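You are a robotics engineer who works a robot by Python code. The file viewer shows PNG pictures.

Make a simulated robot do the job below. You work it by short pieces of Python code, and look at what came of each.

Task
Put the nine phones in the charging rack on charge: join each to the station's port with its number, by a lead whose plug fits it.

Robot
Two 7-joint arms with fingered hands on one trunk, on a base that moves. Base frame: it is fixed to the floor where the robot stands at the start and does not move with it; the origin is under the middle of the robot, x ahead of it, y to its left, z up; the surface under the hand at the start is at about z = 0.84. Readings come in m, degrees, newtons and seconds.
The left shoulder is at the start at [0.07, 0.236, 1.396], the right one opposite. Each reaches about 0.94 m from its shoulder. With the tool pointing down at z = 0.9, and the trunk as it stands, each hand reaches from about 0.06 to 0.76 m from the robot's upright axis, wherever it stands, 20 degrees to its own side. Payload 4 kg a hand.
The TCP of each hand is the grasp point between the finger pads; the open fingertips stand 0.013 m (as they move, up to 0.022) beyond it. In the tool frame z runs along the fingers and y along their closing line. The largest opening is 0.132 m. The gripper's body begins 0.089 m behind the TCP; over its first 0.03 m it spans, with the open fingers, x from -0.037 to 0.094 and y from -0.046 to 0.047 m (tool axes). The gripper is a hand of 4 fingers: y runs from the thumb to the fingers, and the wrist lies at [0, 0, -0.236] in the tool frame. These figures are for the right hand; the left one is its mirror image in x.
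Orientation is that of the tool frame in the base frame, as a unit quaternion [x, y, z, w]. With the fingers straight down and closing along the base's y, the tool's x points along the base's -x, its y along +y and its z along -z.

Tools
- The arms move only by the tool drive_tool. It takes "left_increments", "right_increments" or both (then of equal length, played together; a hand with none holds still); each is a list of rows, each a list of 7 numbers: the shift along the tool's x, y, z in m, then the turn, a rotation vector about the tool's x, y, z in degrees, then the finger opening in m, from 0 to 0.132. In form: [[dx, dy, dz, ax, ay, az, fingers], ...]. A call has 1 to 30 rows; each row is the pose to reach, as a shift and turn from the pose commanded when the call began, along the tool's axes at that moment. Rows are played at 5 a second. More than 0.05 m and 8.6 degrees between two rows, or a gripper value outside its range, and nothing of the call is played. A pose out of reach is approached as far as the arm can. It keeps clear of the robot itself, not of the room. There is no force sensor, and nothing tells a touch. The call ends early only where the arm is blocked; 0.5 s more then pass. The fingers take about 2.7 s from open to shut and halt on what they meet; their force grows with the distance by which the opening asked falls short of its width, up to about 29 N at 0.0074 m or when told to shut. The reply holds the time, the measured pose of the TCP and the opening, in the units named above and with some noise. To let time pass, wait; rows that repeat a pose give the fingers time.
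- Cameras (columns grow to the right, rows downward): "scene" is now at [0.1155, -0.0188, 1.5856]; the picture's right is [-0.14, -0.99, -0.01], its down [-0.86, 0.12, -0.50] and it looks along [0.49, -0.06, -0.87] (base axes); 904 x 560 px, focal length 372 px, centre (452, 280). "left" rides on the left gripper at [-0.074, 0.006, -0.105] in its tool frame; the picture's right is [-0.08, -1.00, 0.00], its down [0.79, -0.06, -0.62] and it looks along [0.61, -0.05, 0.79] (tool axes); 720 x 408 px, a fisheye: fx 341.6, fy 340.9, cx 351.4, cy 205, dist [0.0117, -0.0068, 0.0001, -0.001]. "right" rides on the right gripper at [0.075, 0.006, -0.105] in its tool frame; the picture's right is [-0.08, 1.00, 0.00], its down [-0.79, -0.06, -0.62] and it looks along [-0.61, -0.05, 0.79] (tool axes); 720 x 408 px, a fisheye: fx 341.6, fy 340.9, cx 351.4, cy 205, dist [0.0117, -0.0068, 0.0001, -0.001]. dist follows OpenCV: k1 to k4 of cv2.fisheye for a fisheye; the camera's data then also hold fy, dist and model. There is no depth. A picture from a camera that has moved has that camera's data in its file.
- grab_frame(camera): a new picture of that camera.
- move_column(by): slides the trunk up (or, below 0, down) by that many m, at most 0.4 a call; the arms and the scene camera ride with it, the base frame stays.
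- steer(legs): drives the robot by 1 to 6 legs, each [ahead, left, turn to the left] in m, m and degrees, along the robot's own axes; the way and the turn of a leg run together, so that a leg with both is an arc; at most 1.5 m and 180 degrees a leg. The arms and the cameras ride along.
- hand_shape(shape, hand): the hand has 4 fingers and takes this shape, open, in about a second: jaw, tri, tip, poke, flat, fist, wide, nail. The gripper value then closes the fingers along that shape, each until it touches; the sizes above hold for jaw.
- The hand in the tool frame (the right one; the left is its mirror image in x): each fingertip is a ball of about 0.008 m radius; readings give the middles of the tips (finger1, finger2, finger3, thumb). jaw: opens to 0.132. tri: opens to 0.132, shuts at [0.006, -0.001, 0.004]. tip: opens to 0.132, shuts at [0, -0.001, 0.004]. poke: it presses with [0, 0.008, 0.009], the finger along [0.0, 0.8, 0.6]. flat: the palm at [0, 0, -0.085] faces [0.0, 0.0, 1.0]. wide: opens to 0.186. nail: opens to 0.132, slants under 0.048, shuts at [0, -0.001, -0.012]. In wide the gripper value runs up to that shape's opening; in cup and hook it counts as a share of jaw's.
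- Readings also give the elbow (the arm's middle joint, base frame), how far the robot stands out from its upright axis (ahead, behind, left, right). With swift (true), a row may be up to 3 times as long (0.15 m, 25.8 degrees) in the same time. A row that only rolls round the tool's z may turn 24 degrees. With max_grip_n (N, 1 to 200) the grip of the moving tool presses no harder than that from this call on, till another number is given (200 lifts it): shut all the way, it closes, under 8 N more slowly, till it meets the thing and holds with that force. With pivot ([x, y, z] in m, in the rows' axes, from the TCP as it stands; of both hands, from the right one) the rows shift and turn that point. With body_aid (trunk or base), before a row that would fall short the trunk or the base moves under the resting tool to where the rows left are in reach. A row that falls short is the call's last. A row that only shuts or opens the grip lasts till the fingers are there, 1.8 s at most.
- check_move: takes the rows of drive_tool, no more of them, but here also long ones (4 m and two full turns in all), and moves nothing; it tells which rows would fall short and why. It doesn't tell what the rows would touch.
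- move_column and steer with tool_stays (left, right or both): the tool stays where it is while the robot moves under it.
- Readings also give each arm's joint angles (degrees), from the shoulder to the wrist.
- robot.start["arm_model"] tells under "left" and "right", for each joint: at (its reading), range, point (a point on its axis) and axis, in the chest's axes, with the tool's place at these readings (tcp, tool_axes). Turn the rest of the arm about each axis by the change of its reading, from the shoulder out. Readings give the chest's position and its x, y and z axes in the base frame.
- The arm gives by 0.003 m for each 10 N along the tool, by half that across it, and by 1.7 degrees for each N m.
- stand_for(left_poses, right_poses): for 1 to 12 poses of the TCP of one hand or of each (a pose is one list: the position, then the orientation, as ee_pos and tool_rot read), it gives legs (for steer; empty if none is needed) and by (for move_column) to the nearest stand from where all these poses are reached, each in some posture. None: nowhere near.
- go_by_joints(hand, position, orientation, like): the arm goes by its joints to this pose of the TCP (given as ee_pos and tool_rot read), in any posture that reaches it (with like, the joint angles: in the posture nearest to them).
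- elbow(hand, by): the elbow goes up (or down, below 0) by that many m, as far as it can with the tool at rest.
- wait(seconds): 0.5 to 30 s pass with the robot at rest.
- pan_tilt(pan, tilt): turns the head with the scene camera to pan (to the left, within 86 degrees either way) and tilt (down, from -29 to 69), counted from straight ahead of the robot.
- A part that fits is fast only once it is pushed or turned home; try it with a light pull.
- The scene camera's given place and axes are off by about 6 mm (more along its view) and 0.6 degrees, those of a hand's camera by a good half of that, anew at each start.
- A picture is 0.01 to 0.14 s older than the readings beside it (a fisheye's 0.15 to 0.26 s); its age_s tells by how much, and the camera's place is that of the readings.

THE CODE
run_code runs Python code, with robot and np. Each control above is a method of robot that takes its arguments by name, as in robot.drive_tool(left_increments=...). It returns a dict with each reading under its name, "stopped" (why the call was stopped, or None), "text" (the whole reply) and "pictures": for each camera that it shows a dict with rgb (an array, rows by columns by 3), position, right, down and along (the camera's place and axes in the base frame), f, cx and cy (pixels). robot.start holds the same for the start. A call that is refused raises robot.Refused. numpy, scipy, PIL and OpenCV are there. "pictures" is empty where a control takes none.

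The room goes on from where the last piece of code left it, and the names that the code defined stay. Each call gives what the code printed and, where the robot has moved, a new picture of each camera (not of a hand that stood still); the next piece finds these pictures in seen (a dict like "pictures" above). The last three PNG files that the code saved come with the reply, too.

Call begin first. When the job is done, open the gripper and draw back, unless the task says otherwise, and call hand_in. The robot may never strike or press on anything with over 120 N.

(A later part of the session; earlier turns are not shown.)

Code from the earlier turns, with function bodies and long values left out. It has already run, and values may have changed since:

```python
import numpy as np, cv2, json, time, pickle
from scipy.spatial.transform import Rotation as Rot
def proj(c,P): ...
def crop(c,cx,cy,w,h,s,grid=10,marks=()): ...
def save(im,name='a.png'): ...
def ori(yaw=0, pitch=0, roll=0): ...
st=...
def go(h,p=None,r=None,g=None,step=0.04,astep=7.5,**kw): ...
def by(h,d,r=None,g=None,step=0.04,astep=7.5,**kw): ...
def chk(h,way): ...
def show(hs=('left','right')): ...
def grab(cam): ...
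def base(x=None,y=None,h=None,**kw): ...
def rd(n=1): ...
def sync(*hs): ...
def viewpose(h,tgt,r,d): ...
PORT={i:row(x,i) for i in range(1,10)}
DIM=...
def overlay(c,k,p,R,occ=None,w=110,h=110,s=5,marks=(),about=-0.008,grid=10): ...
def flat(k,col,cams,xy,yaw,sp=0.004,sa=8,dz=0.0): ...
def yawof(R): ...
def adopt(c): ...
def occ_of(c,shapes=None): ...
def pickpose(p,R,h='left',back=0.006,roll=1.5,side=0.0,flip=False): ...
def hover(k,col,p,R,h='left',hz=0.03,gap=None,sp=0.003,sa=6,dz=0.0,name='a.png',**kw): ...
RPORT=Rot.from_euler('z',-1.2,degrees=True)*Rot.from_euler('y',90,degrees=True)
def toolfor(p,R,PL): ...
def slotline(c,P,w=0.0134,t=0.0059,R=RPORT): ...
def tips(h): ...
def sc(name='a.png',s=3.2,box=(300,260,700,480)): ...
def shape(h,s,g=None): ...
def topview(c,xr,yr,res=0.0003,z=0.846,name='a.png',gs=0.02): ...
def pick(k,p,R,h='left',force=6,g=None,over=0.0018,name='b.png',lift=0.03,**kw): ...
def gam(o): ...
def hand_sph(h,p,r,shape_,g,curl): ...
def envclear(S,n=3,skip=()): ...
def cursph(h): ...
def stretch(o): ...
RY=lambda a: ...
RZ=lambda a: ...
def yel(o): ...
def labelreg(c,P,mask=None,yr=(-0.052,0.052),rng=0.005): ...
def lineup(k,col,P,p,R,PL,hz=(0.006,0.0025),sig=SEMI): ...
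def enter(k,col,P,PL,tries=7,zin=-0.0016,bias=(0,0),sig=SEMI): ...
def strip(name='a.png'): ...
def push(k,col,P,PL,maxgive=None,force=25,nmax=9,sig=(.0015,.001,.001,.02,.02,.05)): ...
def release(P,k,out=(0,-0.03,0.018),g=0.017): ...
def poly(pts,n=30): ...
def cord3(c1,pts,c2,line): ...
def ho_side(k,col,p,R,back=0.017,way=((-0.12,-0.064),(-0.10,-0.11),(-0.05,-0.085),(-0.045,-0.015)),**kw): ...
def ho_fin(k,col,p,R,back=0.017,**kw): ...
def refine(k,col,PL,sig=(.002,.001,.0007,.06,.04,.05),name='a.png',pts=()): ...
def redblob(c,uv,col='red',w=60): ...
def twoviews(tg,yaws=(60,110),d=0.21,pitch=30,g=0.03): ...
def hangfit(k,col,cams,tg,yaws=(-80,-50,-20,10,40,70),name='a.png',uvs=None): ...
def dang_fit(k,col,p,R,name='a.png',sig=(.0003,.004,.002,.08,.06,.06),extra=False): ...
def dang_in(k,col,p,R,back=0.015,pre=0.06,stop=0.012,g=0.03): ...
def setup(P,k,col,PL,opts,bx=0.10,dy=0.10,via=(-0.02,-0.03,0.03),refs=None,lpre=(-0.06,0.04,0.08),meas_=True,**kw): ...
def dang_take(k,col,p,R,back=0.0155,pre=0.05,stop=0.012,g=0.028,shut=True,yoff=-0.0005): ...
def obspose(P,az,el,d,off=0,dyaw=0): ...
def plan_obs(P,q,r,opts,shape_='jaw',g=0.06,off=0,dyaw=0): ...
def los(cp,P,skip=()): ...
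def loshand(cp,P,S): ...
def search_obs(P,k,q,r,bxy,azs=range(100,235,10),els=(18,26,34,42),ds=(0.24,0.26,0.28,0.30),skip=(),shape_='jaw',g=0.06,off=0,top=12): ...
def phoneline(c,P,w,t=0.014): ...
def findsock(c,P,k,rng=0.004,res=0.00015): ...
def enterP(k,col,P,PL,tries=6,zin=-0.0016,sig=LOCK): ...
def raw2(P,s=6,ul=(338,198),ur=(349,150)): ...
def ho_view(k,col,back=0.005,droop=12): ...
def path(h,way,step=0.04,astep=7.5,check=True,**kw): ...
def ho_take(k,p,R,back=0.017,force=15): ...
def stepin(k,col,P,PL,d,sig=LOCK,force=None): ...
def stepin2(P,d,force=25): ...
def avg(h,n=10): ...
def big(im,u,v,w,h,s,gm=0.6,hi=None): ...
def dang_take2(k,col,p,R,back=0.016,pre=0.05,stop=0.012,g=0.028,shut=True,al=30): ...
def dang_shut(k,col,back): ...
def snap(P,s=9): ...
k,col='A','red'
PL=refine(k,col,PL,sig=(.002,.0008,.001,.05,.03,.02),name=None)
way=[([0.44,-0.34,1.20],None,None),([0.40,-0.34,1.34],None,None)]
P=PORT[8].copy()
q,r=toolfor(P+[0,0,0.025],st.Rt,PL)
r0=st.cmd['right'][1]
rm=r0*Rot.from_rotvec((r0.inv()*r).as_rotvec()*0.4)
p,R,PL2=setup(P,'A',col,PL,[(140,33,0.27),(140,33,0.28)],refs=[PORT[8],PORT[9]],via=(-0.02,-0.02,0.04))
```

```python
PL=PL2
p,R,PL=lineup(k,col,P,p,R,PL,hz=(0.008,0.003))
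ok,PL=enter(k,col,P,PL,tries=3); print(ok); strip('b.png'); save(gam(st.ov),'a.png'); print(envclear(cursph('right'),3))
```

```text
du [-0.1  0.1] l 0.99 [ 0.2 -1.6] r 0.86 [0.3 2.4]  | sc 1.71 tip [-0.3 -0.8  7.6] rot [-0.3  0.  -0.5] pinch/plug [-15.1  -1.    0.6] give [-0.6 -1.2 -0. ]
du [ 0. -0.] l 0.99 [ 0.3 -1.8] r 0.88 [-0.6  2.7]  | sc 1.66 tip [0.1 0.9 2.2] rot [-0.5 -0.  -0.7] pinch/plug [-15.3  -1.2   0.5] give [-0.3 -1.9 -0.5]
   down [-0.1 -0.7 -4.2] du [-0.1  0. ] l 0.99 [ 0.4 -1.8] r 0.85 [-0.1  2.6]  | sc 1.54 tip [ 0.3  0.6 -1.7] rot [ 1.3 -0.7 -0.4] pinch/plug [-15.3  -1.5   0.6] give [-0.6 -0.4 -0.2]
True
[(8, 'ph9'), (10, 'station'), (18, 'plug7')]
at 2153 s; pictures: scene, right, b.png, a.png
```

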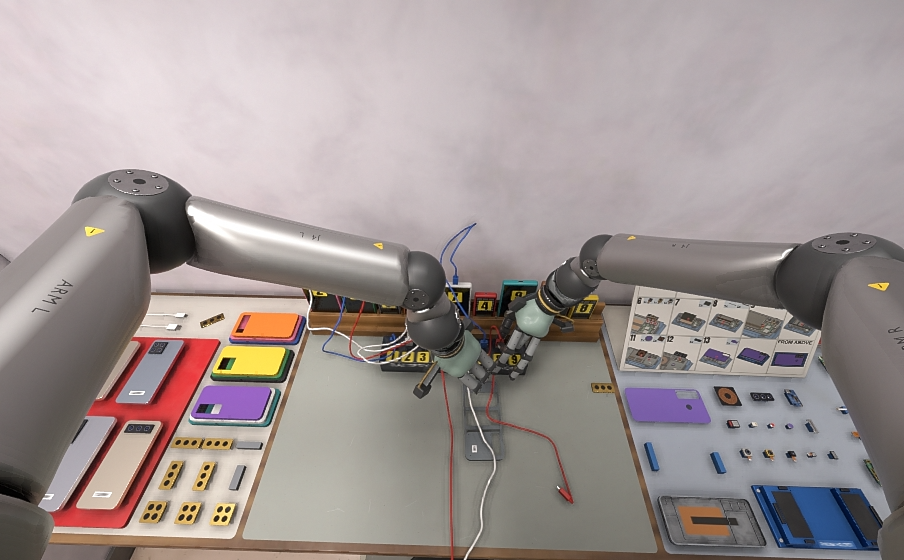

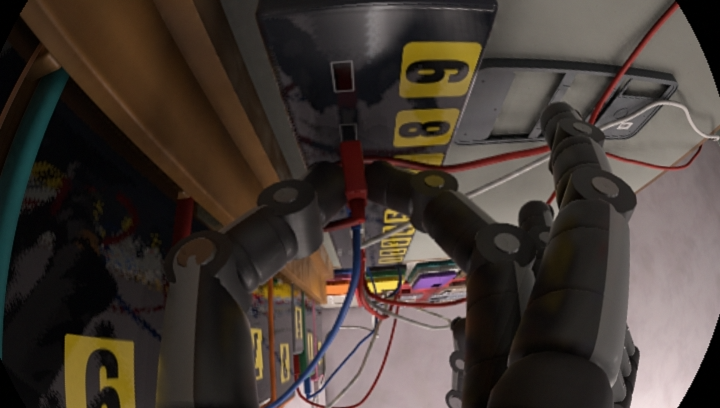

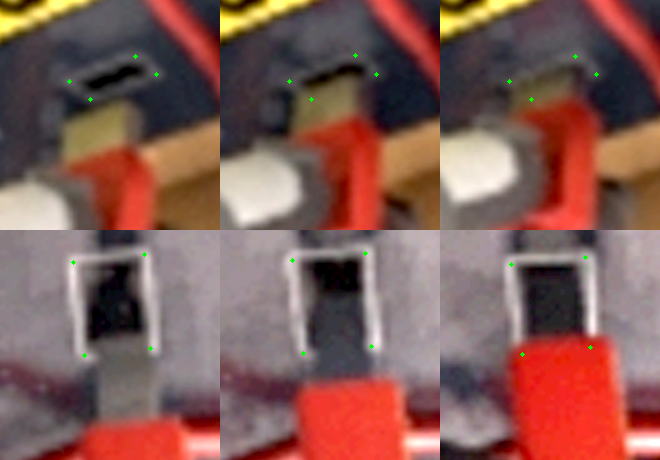

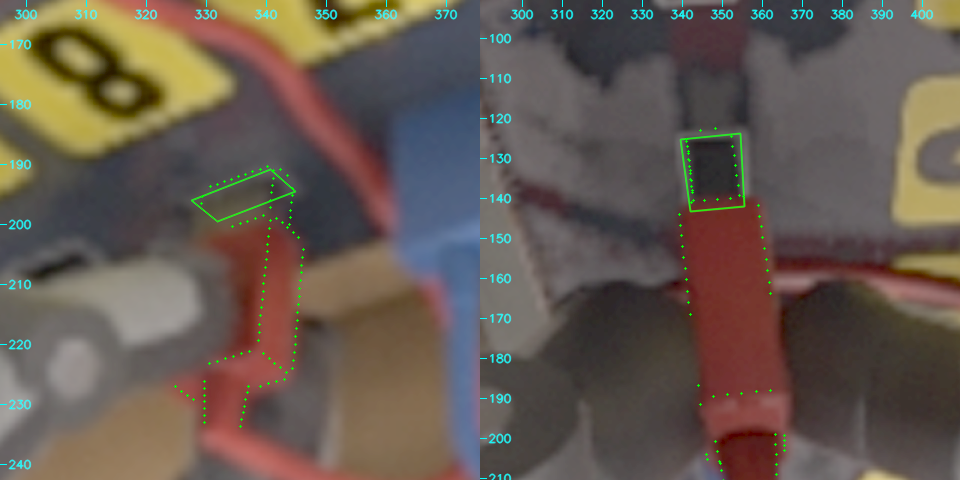

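```python
PL=push(k,col,P,PL,maxgive=0.008); strip('b.png'); save(gam(st.ov),'a.png'); print(envclear(cursph('right'),3))
```

```text
du [-0.   0.1] l 0.98 [ 0.3 -1.5] r 0.76 [0.8 2. ]  | sc 1.56 tip [ 0.4  0.8 -2.5] rot [ 1.9 -1.2 -2.4] pinch/plug [-14.6  -1.1   1. ] give [-1.6 -0.1 -0.7]
du [0.  0.1] l 0.98 [ 0.3 -1.6] r 0.75 [-0.  2.]  | sc 1.60 tip [ 0.5  1.5 -3.6] rot [ 3.2 -1.5 -3.1] pinch/plug [-14.9  -1.2   1.2] give [ 0.2 -1.   1.1]
du [0.1 0.1] l 0.98 [ 0.3 -1.6] r 0.83 [-0.4  3.1]  | sc 1.64 tip [ 0.2  1.3 -5. ] rot [ 2.4 -1.2 -3.8] pinch/plug [-14.1  -0.6   1.3] give [-0.2 -1.8  1.3]
du [0.3 0. ] l 0.97 [ 1.  -1.8] r 0.82 [-0.3  3.1]  | sc 1.65 tip [ 0.2  1.3 -5.6] rot [ 0.8 -1.2 -4.4] pinch/plug [-13.6  -0.4   1.4] give [ 0.1 -0.6  2.3]
du [0.3 0. ] l 0.97 [ 1.  -1.8] r 0.83 [-0.3  2.8]  | sc 1.57 tip [ 0.4  1.  -6.1] rot [ 0.1 -1.4 -4.3] pinch/plug [-13.9  -1.1   1.4] give [-0.2 -1.1  3.6]
du [ 0.5 -0.1] l 0.91 [ 0.8 -1.9] r 0.81 [0.3 2.6]  | sc 1.57 tip [ 0.6  1.1 -9.6] rot [ 0.1 -0.9 -3.9] pinch/plug [-14.7  -1.8   1.3] give [-0.3 -2.   3.4]
du [ 0.3 -0.1] l 0.93 [ 1.1 -1.9] r 0.75 [0.6 2.1]  | sc 1.57 tip [ 0.5  1.3 -9.1] rot [ 0.4 -1.  -3.8] pinch/plug [-13.   -1.3   1.3] give [-0.3 -1.3  4.7]
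du [ 0.6 -0. ] l 0.93 [ 0.9 -1.8] r 0.69 [0.3 2.1]  | sc 1.52 tip [  0.4   1.3 -10. ] rot [ 0.3  0.  -3.6] pinch/plug [-13.9  -1.5   1.4] give [-0.2 -1.5  6.7]
du [0.6 0.1] l 0.93 [ 1.  -1.6] r 0.68 [-0.   1.3]  | sc 1.60 tip [ 0.6  1.6 -9.7] rot [ 1.3  0.3 -3.4] pinch/plug [-12.9  -0.9   1.6] give [ 0.  -1.5  8.4]
[(1, 'station'), (7, 'ph9'), (11, 'rack')]
at 2162 s; pictures: scene, right, b.png, a.png
```

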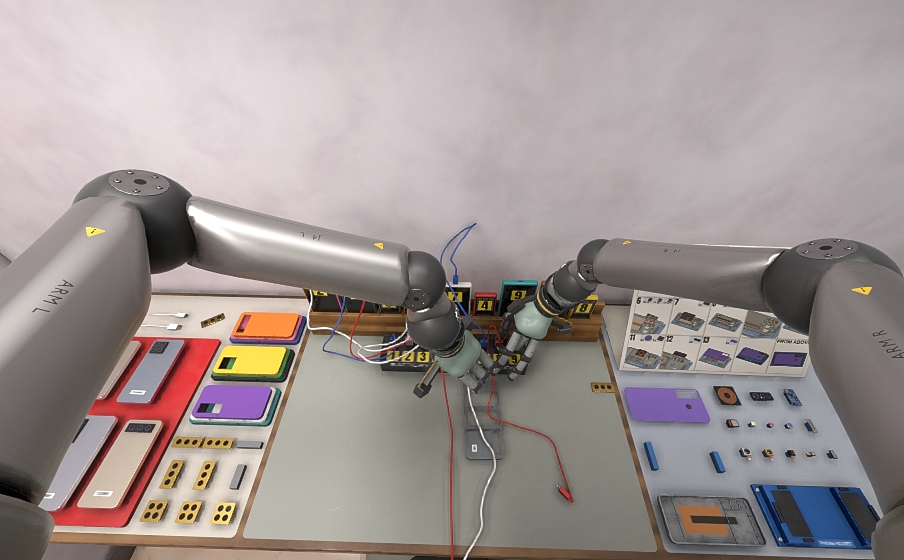

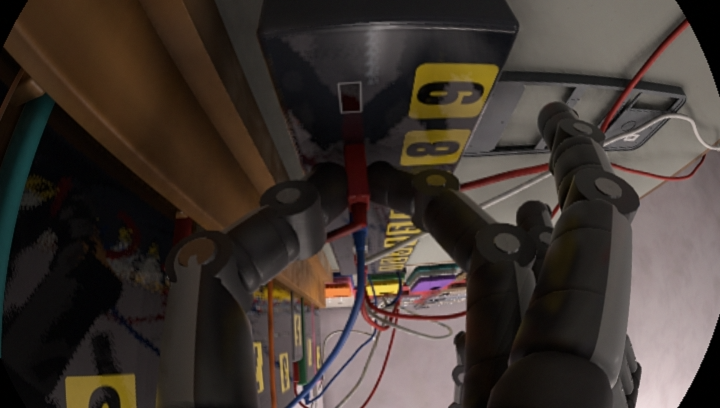

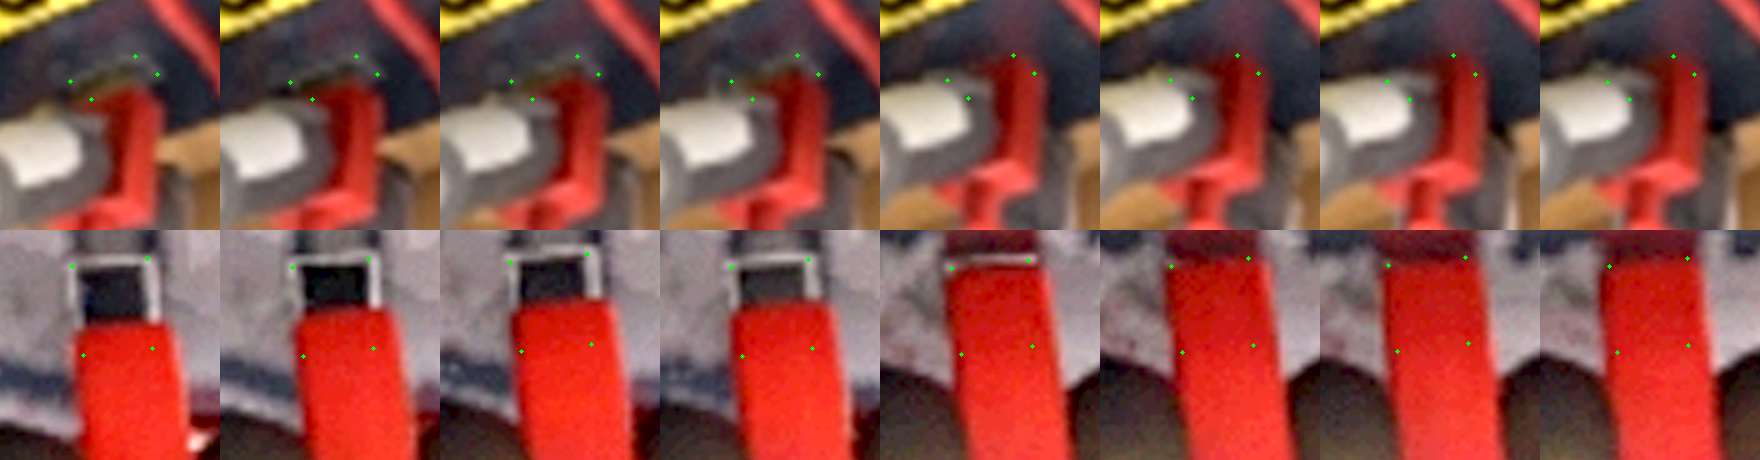

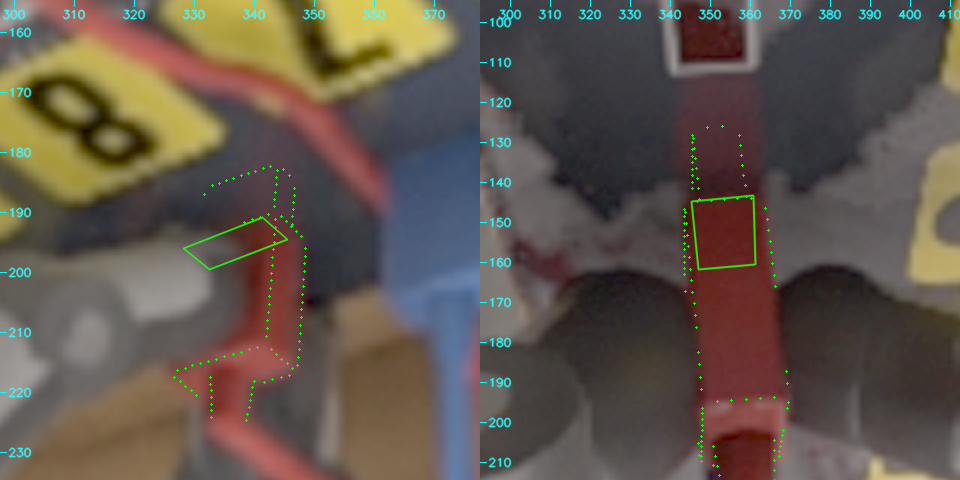

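```python
release(P,'A',g=0.0135); st.port.add(8)
by('right',[-0.025,-0.05,0.08],step=0.02); by('left',[-0.05,0.03,0.08],step=0.02); by('right',[-0.08,-0.04,0.08],step=0.03)
print(base(-0.11,-0.08,0)); sync(); show()
```

```text
[-0.1102 -0.0831 -0.2   ]
left T [ 0.339  -0.074   1.0518] err mm [0. 0. 0.] deg [0. 0. 0.] gap 0.0598 J [96.9, 22.4, -109.1, 121.3, -62.1, -18.9, 55.2] elb [0.29 0.26 1.44]
right T [ 0.374  -0.3136  1.0793] err mm [0. 0. 0.] deg [0. 0. 0.] gap 0.0141 J [105.9, 62.4, -120.7, 108.9, -50.7, 23.3, -40.7] elb [ 0.14 -0.61  1.44]
at 2173 s; pictures: scene, right, left, b.png
```

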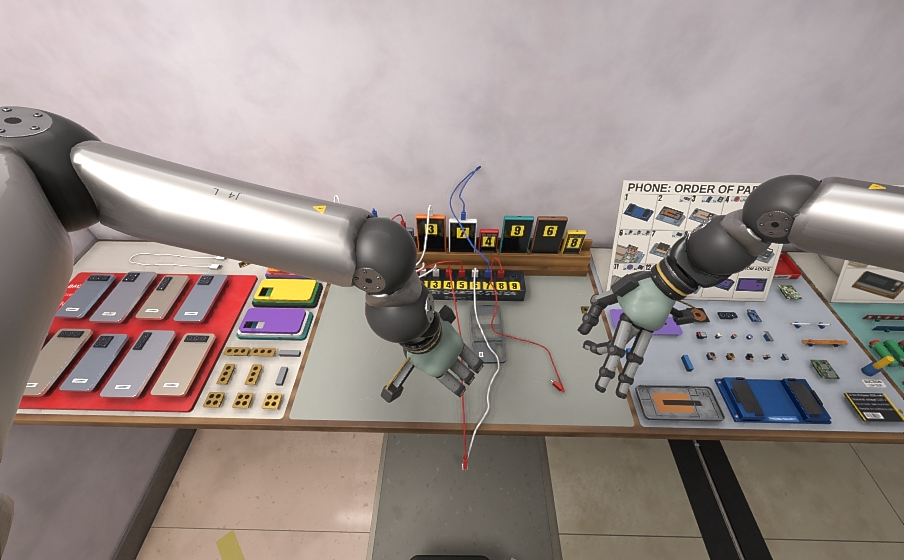

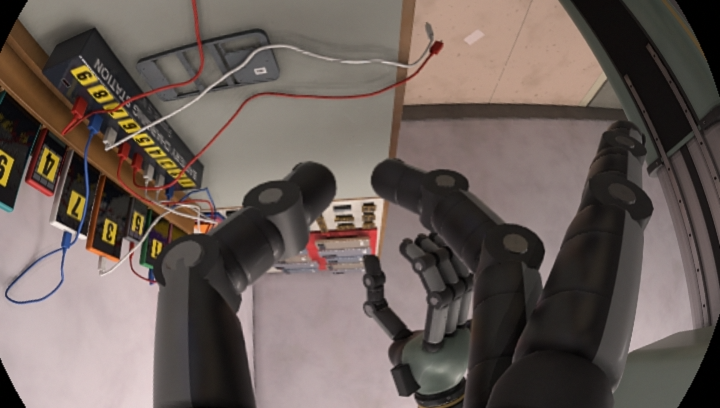

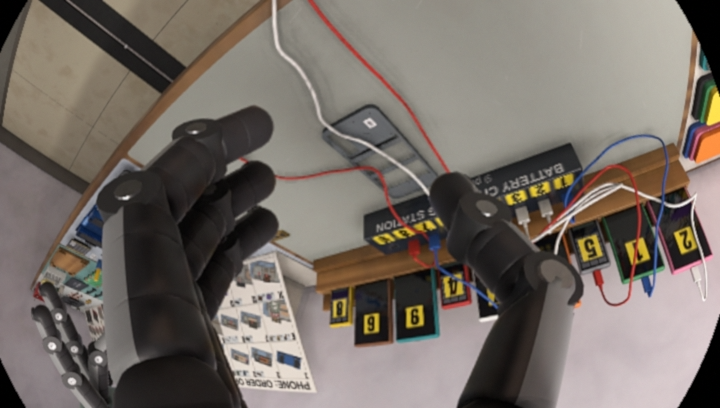

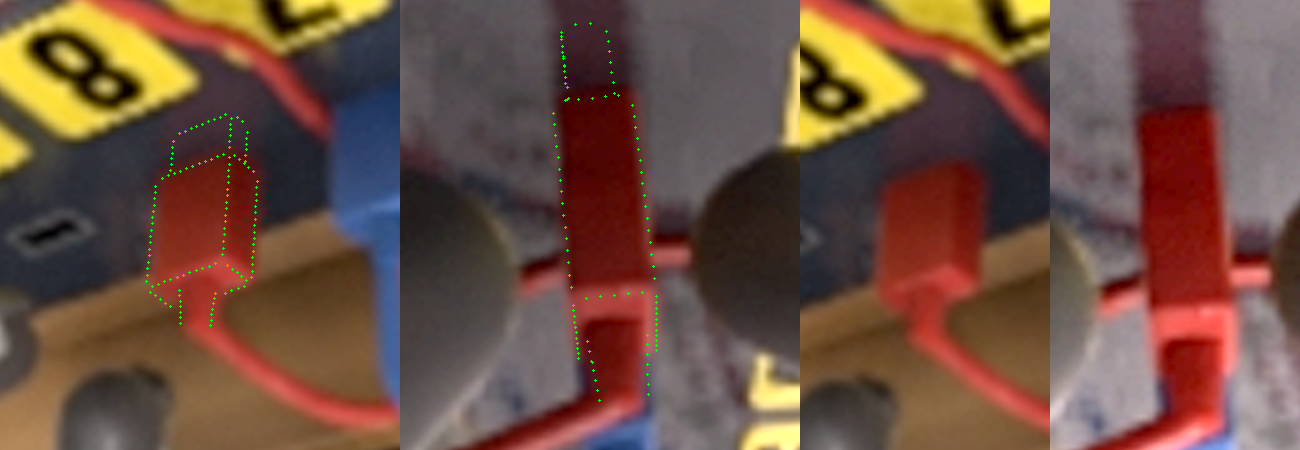

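```python
go('left',[0.35,-0.08,1.02],ori(60,0),step=0.03); shape('left','nail',0.02); go('left',[0.345,-0.10,0.93],ori(5,0,3),step=0.03)
c=look('left',2); r=ori(85,35); go('right',viewpose('right',[0.32,-0.11,0.86],r,0.30),r,0.03,step=0.03); cr=look('right',2)
save(np.vstack([c['rgb'],cr['rgb']]),'a.png')
```

```text
at 2186 s; pictures: scene, right, left, a.png
```

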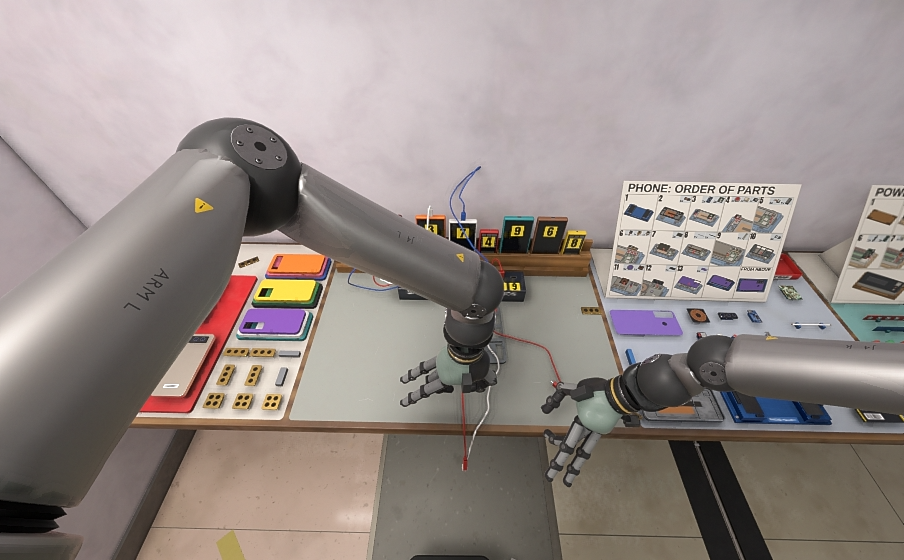

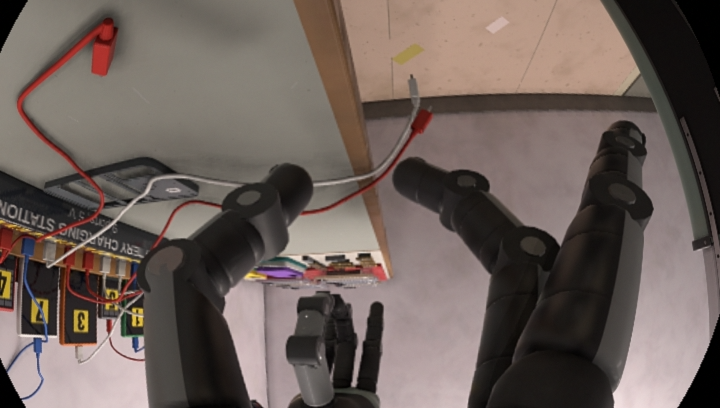

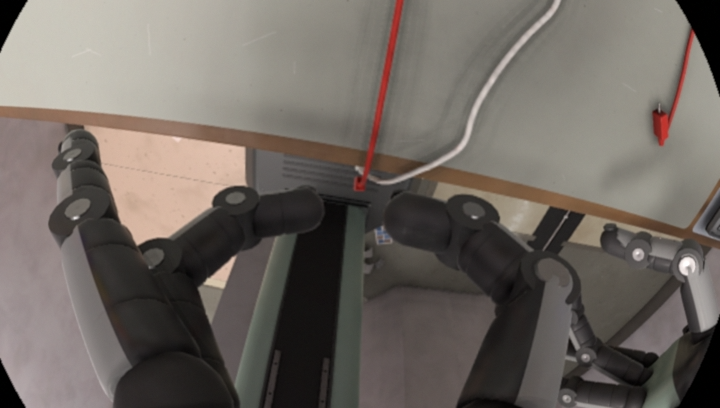

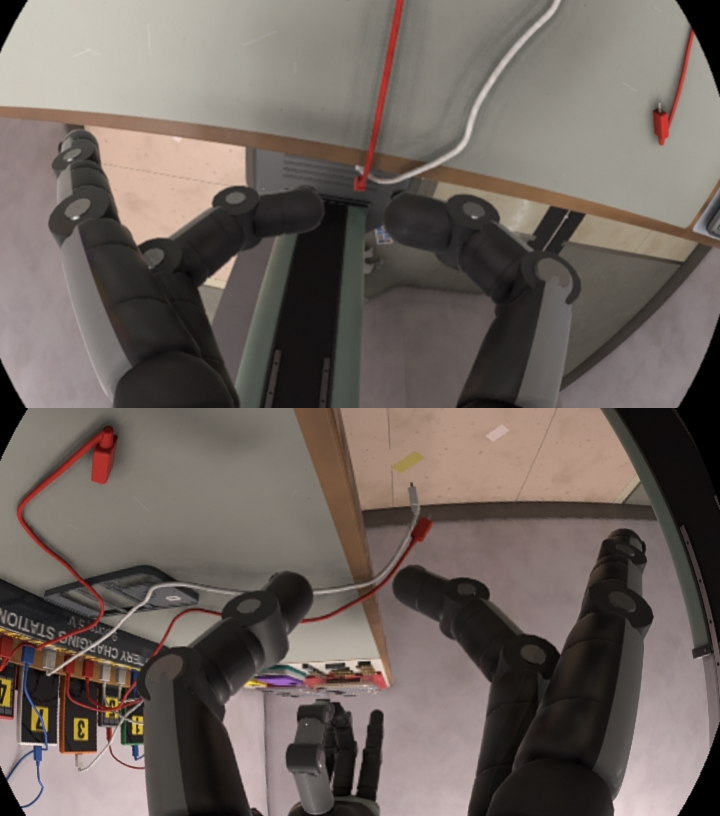

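```python
Q=cord3(cr,[(422,121),(412,135),(395,160),(378,179),(350,197),(325,209),(305,213)],c,[(358,190),(362,182),(368,166),(376,130),(384,90),(392,45),(400,0)]); print(Q)
```

```text
[[ 0.254  -0.1138  0.7868]
 [ 0.2647 -0.1129  0.8   ]
 [ 0.2823 -0.1112  0.8223]
 [ 0.2985 -0.1103  0.8384]
 [ 0.3236 -0.1098  0.8524]
 [ 0.346  -0.1089  0.8611]
 [ 0.3642 -0.1084  0.8631]]
at 2186 s; pictures: none, as the robot has not moved
```

```python
adopt(c); r=ori(3,0,3); w=np.array([0.335,-0.1085,0])
go('left',w+[0,0,0.876],r,0.018,step=0.02); c1=look('left'); adopt(c1)
go('left',w+[0,0,0.849],r,step=0.006); c2=look('left')
go('left',g=0.0,max_grip_n=5); c3=look('left'); print(tips('left'))
by('left',[0.0,0,0.03],step=0.008); c4=look('left')
save(np.hstack([crop(x,352,190,150,150,2.5,0) for x in (c1,c2,c3,c4)]),'a.png'); cr=grab('right'); save(cr['rgb'],'b.png')
```

```text
(0.0001, [[-23, 91, -3], [0, 5, -10], [23, 91, -3], [1, -9, -11]])
at 2193 s; pictures: scene, left, a.png, b.png
```

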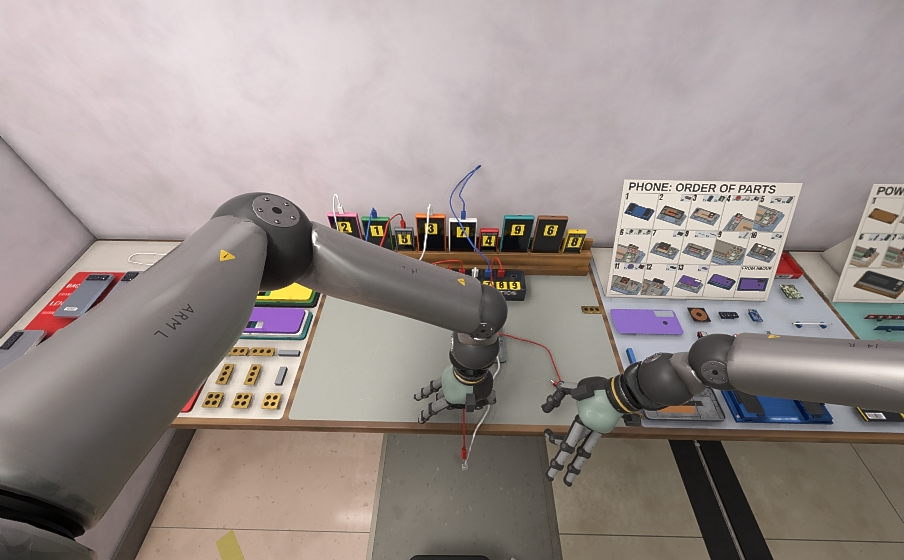

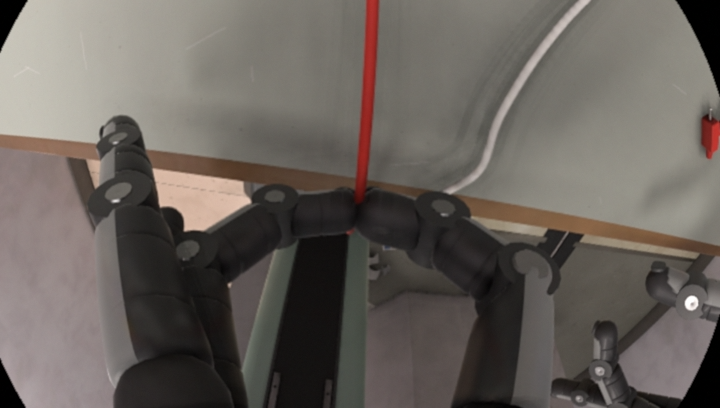

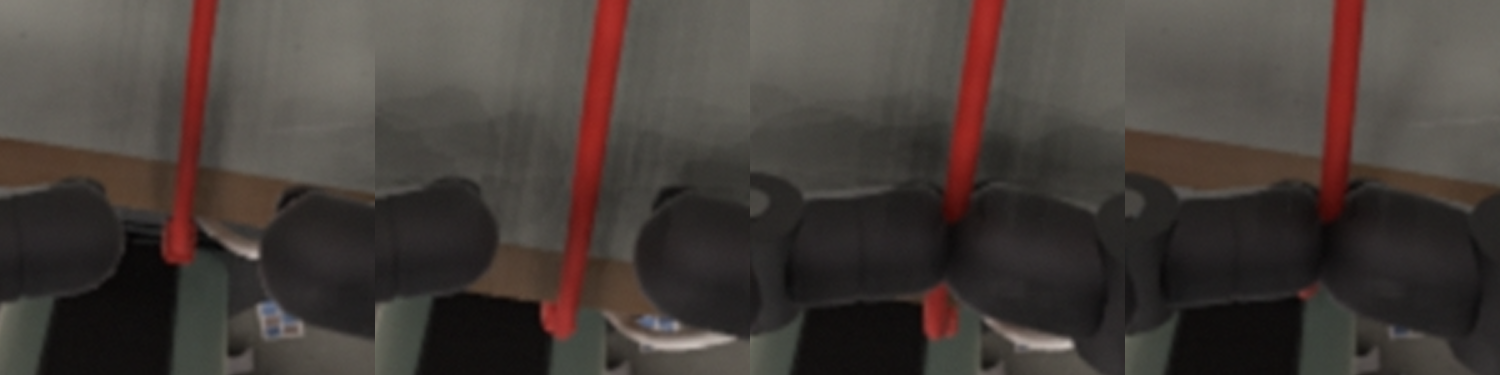

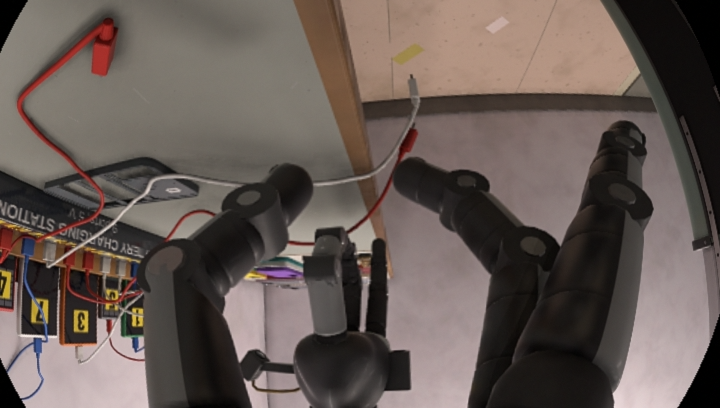

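```python
path('left',[([0.34,-0.108,0.94],ori(0,0,3),None),([0.36,-0.08,0.975],ori(-5,0,3),None),([0.435,0.085,0.97],ori(-25,0,3),None)],step=0.015)
r=ori(-28,0,3)
path('left',[([0.44,0.09,0.94],r,None),([0.45,0.088,0.915],r,None),([0.47,0.078,0.885],r,None),([0.483,0.071,0.862],r,None),([0.486,0.07,0.848],r,None)],step=0.008)
sc('b.png',s=2.2,box=(250,200,750,500))
go('left',g=0.02); by('left',[0,0,0.05],step=0.012); by('left',[-0.07,0.03,0.05],step=0.02)
c=look('left',2); topview(c,(0.31,0.49),(0.0,0.22),res=0.0003)
```

```text
at 2207 s; pictures: scene, left, b.png, a.png
```

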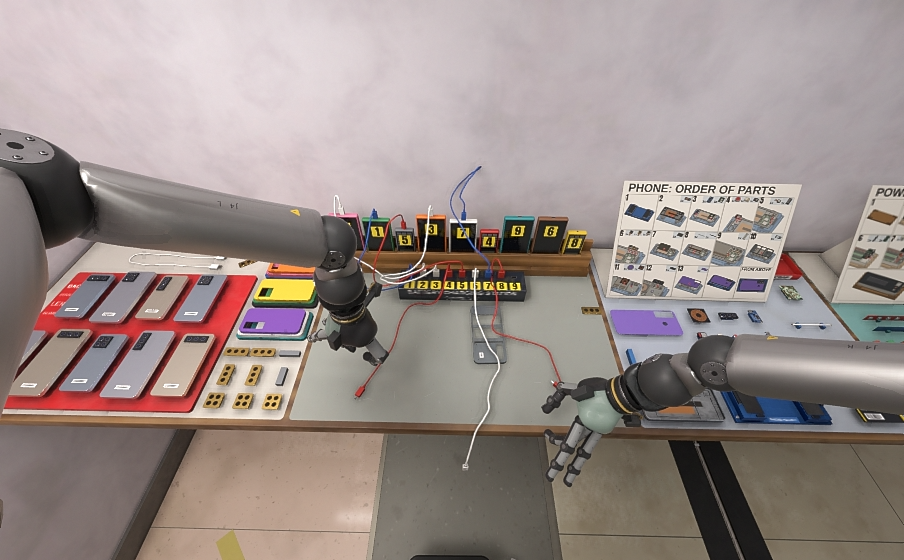

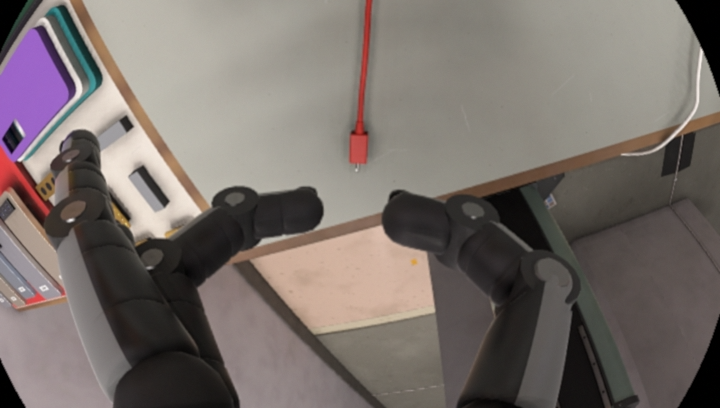

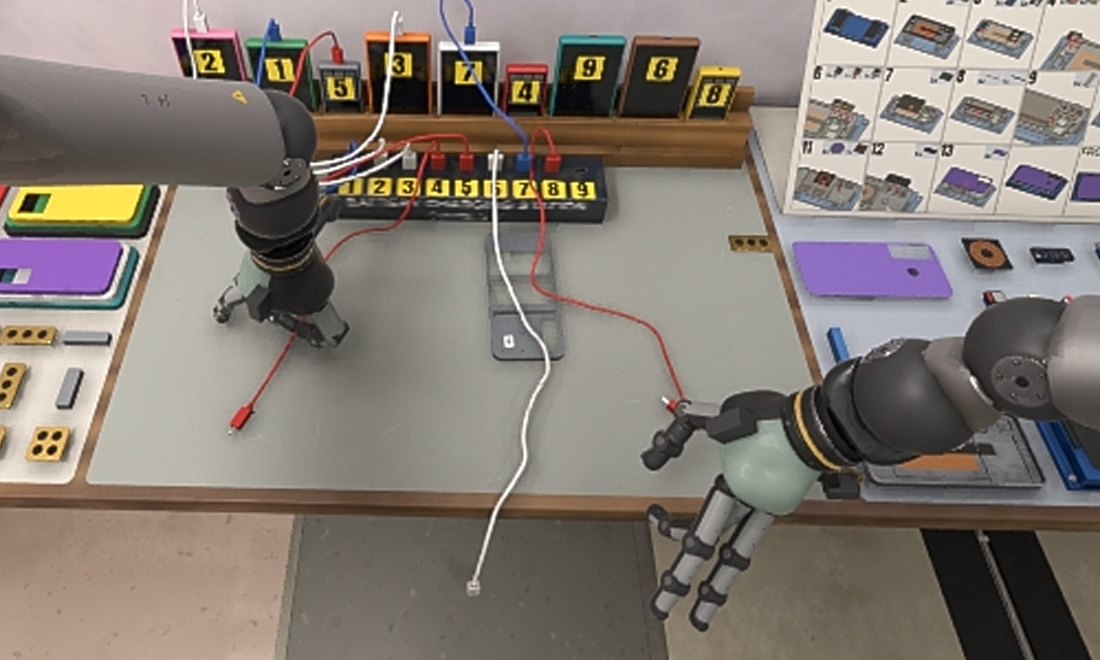

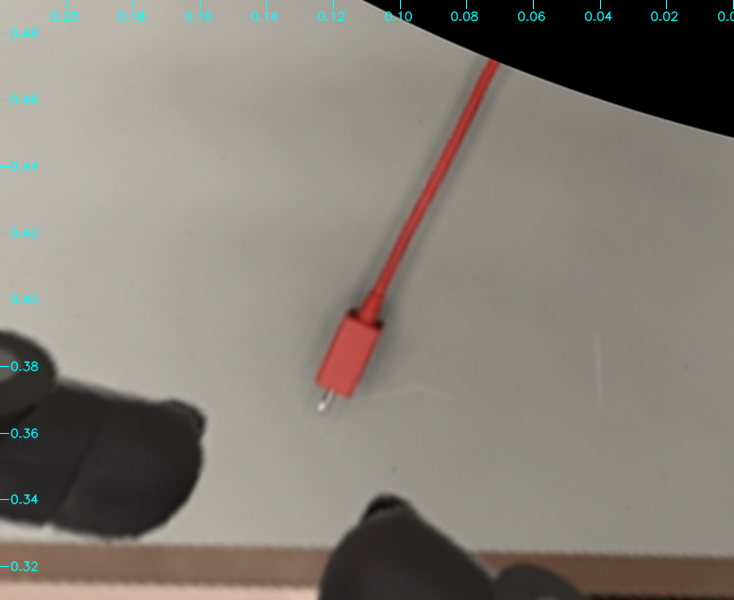

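```python
import inspect, subprocess
print(subprocess.run('ls -la /workdir/runs/start0/*.py /workdir/runs/start0/*.txt; wc -c /workdir/runs/start0/all*.txt',shell=True,capture_output=True,text=True).stdout)
show()
```

```text
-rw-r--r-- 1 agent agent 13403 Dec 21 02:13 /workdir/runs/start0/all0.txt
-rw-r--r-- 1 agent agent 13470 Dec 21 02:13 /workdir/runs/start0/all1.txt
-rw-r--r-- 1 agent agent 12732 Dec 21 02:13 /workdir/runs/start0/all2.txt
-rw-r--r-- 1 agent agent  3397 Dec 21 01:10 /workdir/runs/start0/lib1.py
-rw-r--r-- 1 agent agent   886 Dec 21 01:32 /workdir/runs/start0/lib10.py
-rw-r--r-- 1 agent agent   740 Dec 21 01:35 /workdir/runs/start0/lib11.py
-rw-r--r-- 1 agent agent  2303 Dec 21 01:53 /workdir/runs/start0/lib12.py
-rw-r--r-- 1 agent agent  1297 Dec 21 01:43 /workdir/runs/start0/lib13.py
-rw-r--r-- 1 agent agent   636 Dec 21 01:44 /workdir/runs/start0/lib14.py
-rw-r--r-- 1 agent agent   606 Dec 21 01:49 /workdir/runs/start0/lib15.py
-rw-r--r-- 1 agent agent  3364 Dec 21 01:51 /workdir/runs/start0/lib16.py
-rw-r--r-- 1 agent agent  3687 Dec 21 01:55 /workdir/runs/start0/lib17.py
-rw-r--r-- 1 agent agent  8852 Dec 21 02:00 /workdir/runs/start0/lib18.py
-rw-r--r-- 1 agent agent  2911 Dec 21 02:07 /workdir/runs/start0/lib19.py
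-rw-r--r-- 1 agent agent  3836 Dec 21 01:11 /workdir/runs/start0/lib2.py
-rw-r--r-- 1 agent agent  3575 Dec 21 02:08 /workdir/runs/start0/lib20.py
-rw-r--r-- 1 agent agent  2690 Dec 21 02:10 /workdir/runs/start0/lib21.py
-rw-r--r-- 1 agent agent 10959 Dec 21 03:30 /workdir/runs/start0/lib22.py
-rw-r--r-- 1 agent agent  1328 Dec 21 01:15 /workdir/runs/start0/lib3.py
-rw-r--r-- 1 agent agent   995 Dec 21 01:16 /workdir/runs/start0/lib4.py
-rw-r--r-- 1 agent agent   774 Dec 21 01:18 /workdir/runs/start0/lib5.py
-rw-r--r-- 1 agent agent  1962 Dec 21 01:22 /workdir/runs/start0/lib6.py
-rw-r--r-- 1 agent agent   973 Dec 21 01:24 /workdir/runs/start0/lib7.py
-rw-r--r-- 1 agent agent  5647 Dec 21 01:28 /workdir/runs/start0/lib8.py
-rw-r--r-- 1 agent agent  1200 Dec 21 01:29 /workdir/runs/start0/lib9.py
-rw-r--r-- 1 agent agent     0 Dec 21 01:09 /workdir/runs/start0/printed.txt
13403 /workdir/runs/start0/all0.txt
13470 /workdir/runs/start0/all1.txt
12732 /workdir/runs/start0/all2.txt
39605 total

left T [0.415  0.1015 0.9474] err mm [-1.   1.5 -0.6] deg [ 0.1 -0.2  0.3] gap 0.0204 J [96.4, 26.2, -128.4, 96.0, -55.9, -0.4, -139.0] elb [0.28 0.29 1.43]
right T [ 0.3    -0.2691  0.9038] err mm [ 2.5  4.6 -0.2] deg [ 0.  -0.  -0.1] gap 0.0303 J [76.8, 61.5, -122.6, 109.1, -23.8, 5.4, -46.1] elb [ 0.14 -0.61  1.35]
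at 2207 s; pictures: none, as the robot has not moved
```

```python
sync()
by('right',[0,0,0.08]); 
go('right',[0.36,-0.30,1.10],ori(85,35))
c=look('left')
k,col='P','red'; p,R,s=flat(k,col,[c],(0.384,0.116),155); print(p,yawof(R),s)
save(overlay(c,k,p,R,occ_of(c),w=200,h=130,s=4,grid=20),'a.png')
topview(c,(0.30,0.56),(-0.02,0.26),res=0.0004,name='b.png')
show()
```

```text
[0.3745 0.1197 0.8455] 154.78478328466946 1.6123365130554226
left T [0.4151 0.1012 0.9473] err mm [ 0.1 -0.3 -0.1] deg [0. 0. 0.] gap 0.0204 J [95.3, 25.8, -128.7, 95.0, -55.1, -0.9, -139.4] elb [0.29 0.28 1.43]
right T [ 0.3573 -0.3033  1.1001] err mm [-2.7 -3.3  0.1] deg [ 0.1 -0.2 -0.1] gap 0.0306 J [96.0, 71.0, -107.7, 115.6, -50.8, 18.9, -37.3] elb [ 0.1  -0.63  1.42]
at 2211 s; pictures: scene, right, a.png, b.png
```

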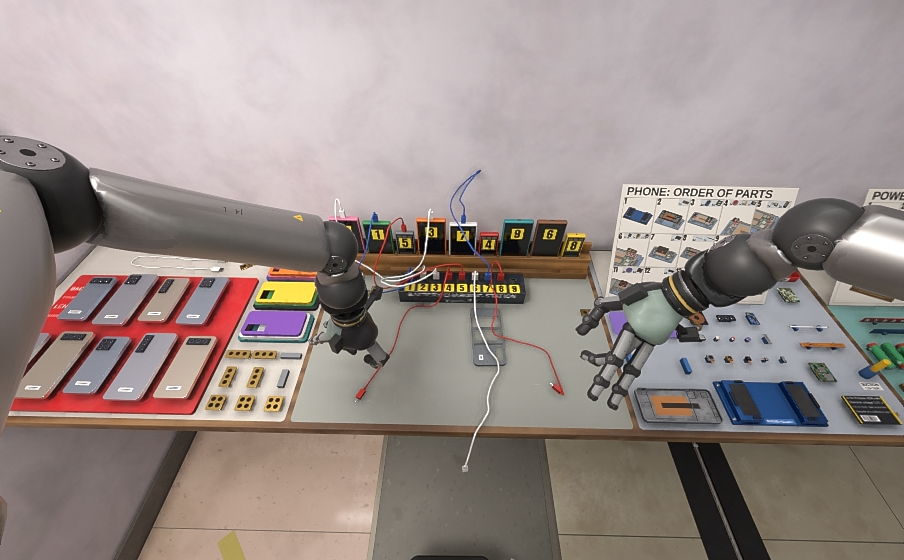

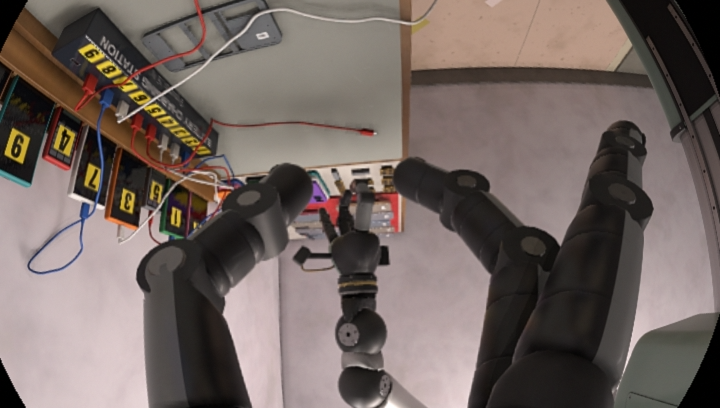

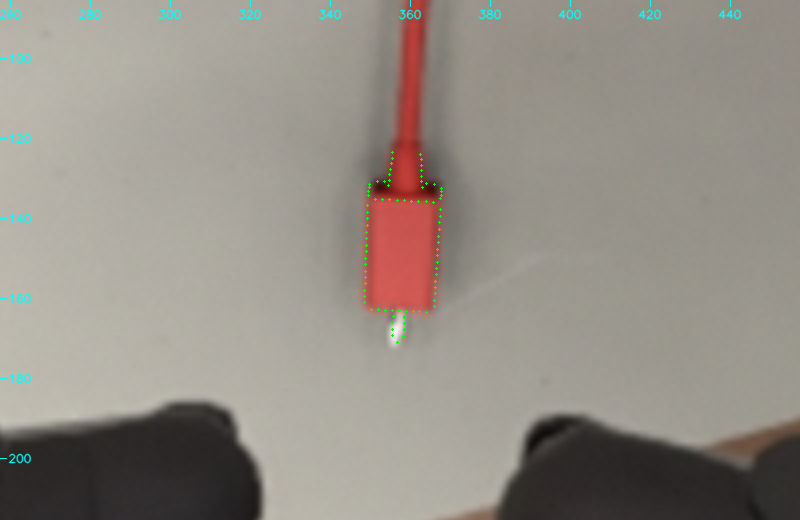

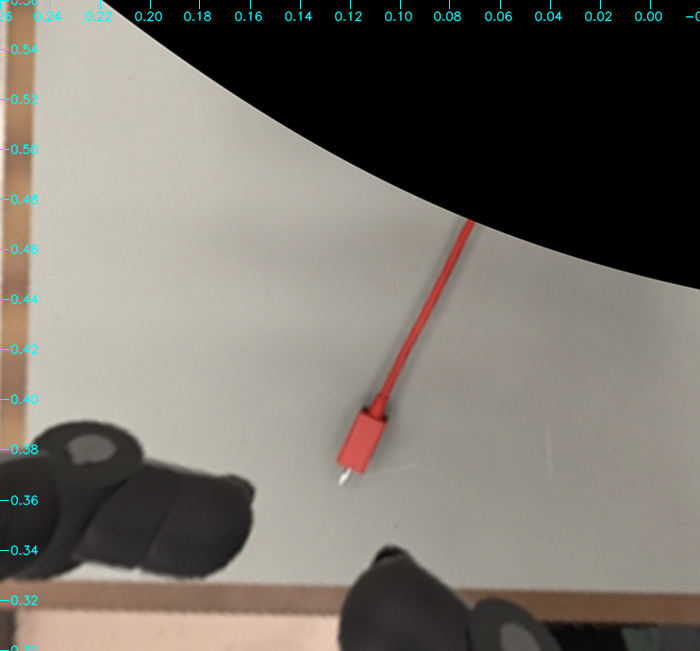

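```python
q,r=pickpose(p,R,roll=3,back=0.004); sync('left')
w=[([0.41,0.11,0.96],ori(65,0,3),0.02),(q+[0,0,0.94],r,0.02)]
print(chk('left',[(np.array(a),b) for a,b,g in w])[:300])
path('left',w[:1]); path('left',w[1:])
p,R=hover(k,col,p,R,roll=3,back=0.004,gap=0.020); show()
```

```text
left hand would fall short: row 2 (row 2: joint 3, 7 at its end (1 is at the shoulder); short by 0.02 m and 137.0 degrees; another posture of the arm reaches the last pose; with body_aid the robot looks for a place from which the rows are in reach)
left fingertips at the last pose, as now bent (base
plug [0.3727 0.1211 0.8455] 154.2 score 1.55 moved [-1.8  1.4  0. ]
left T [0.3775 0.1136 0.8727] err mm [-0.2 -3.5  0.7] deg [ 0.4  0.  -0.1] gap 0.0204 J [70.2, 36.9, -102.7, 89.9, -63.8, -13.3, 25.8] elb [0.24 0.34 1.31]
right T [ 0.3585 -0.3024  1.1021] err mm [-1.5 -2.4  2.1] deg [ 0.1 -0.1 -0. ] gap 0.0306 J [98.8, 70.8, -110.3, 115.9, -50.3, 19.5, -36.7] elb [ 0.1  -0.63  1.43]
at 2218 s; pictures: scene, left, a.png
```

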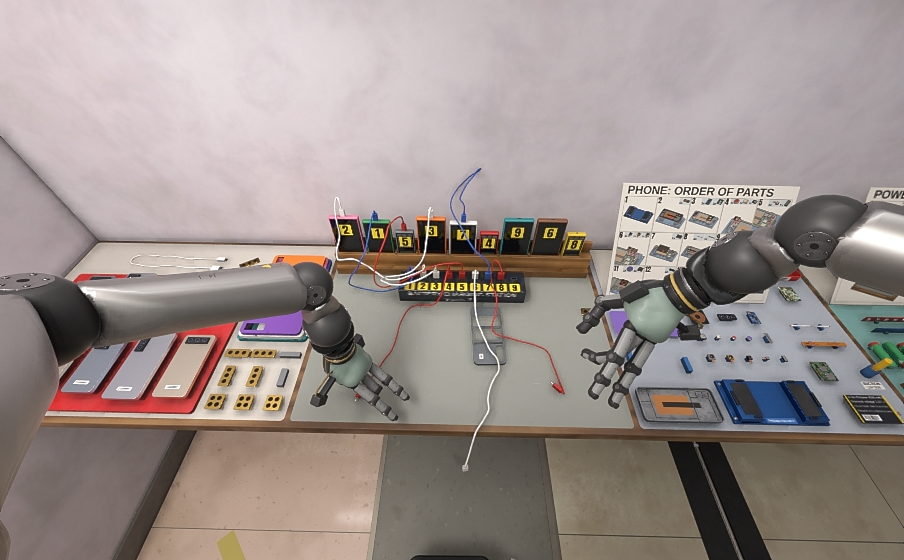

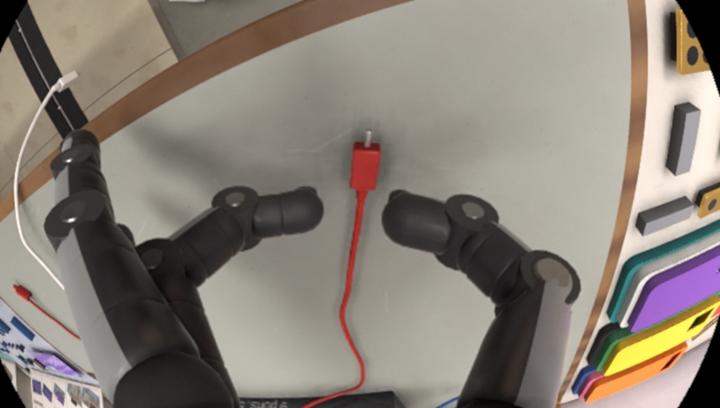

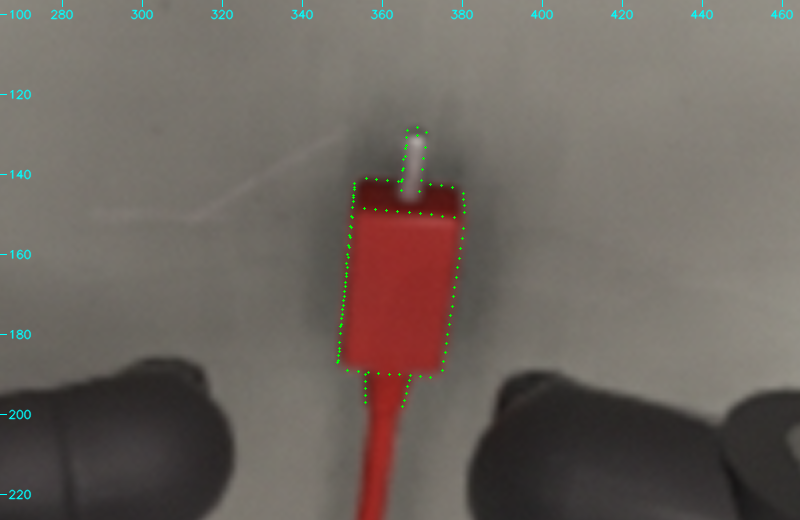

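```python
pick(k,p,R,roll=3,back=0.004); print(tips('left')); show()
```

```text
down [1.5 1.  0.2] [0.3773 0.1195 0.8384] (0.0204, [[-22, 103, -12], [0, 18, -11], [23, 102, -12], [0, -19, -13]])
shut (0.0081, [[-23, 91, -3], [0, 11, -12], [22, 92, -2], [0, -15, -14]])
lifted (0.0081, [[-23, 78, 4], [0, 11, -12], [23, 82, 2], [0, -15, -14]])
(0.0081, [[-23, 78, 4], [0, 11, -12], [23, 82, 2], [0, -15, -14]])
left T [0.3766 0.1213 0.8684] err mm [0.8 2.8 0.2] deg [-0.1  0.1 -0. ] gap 0.0081 J [69.3, 37.9, -102.2, 89.5, -63.1, -13.3, 23.7] elb [0.24 0.34 1.31]
right T [ 0.3581 -0.3023  1.1022] err mm [-1.9 -2.3  2.2] deg [ 0.1 -0.1 -0. ] gap 0.0306 J [98.8, 70.8, -110.3, 115.9, -50.3, 19.5, -36.7] elb [ 0.1  -0.63  1.43]
at 2225 s; pictures: scene, left, b.png
```

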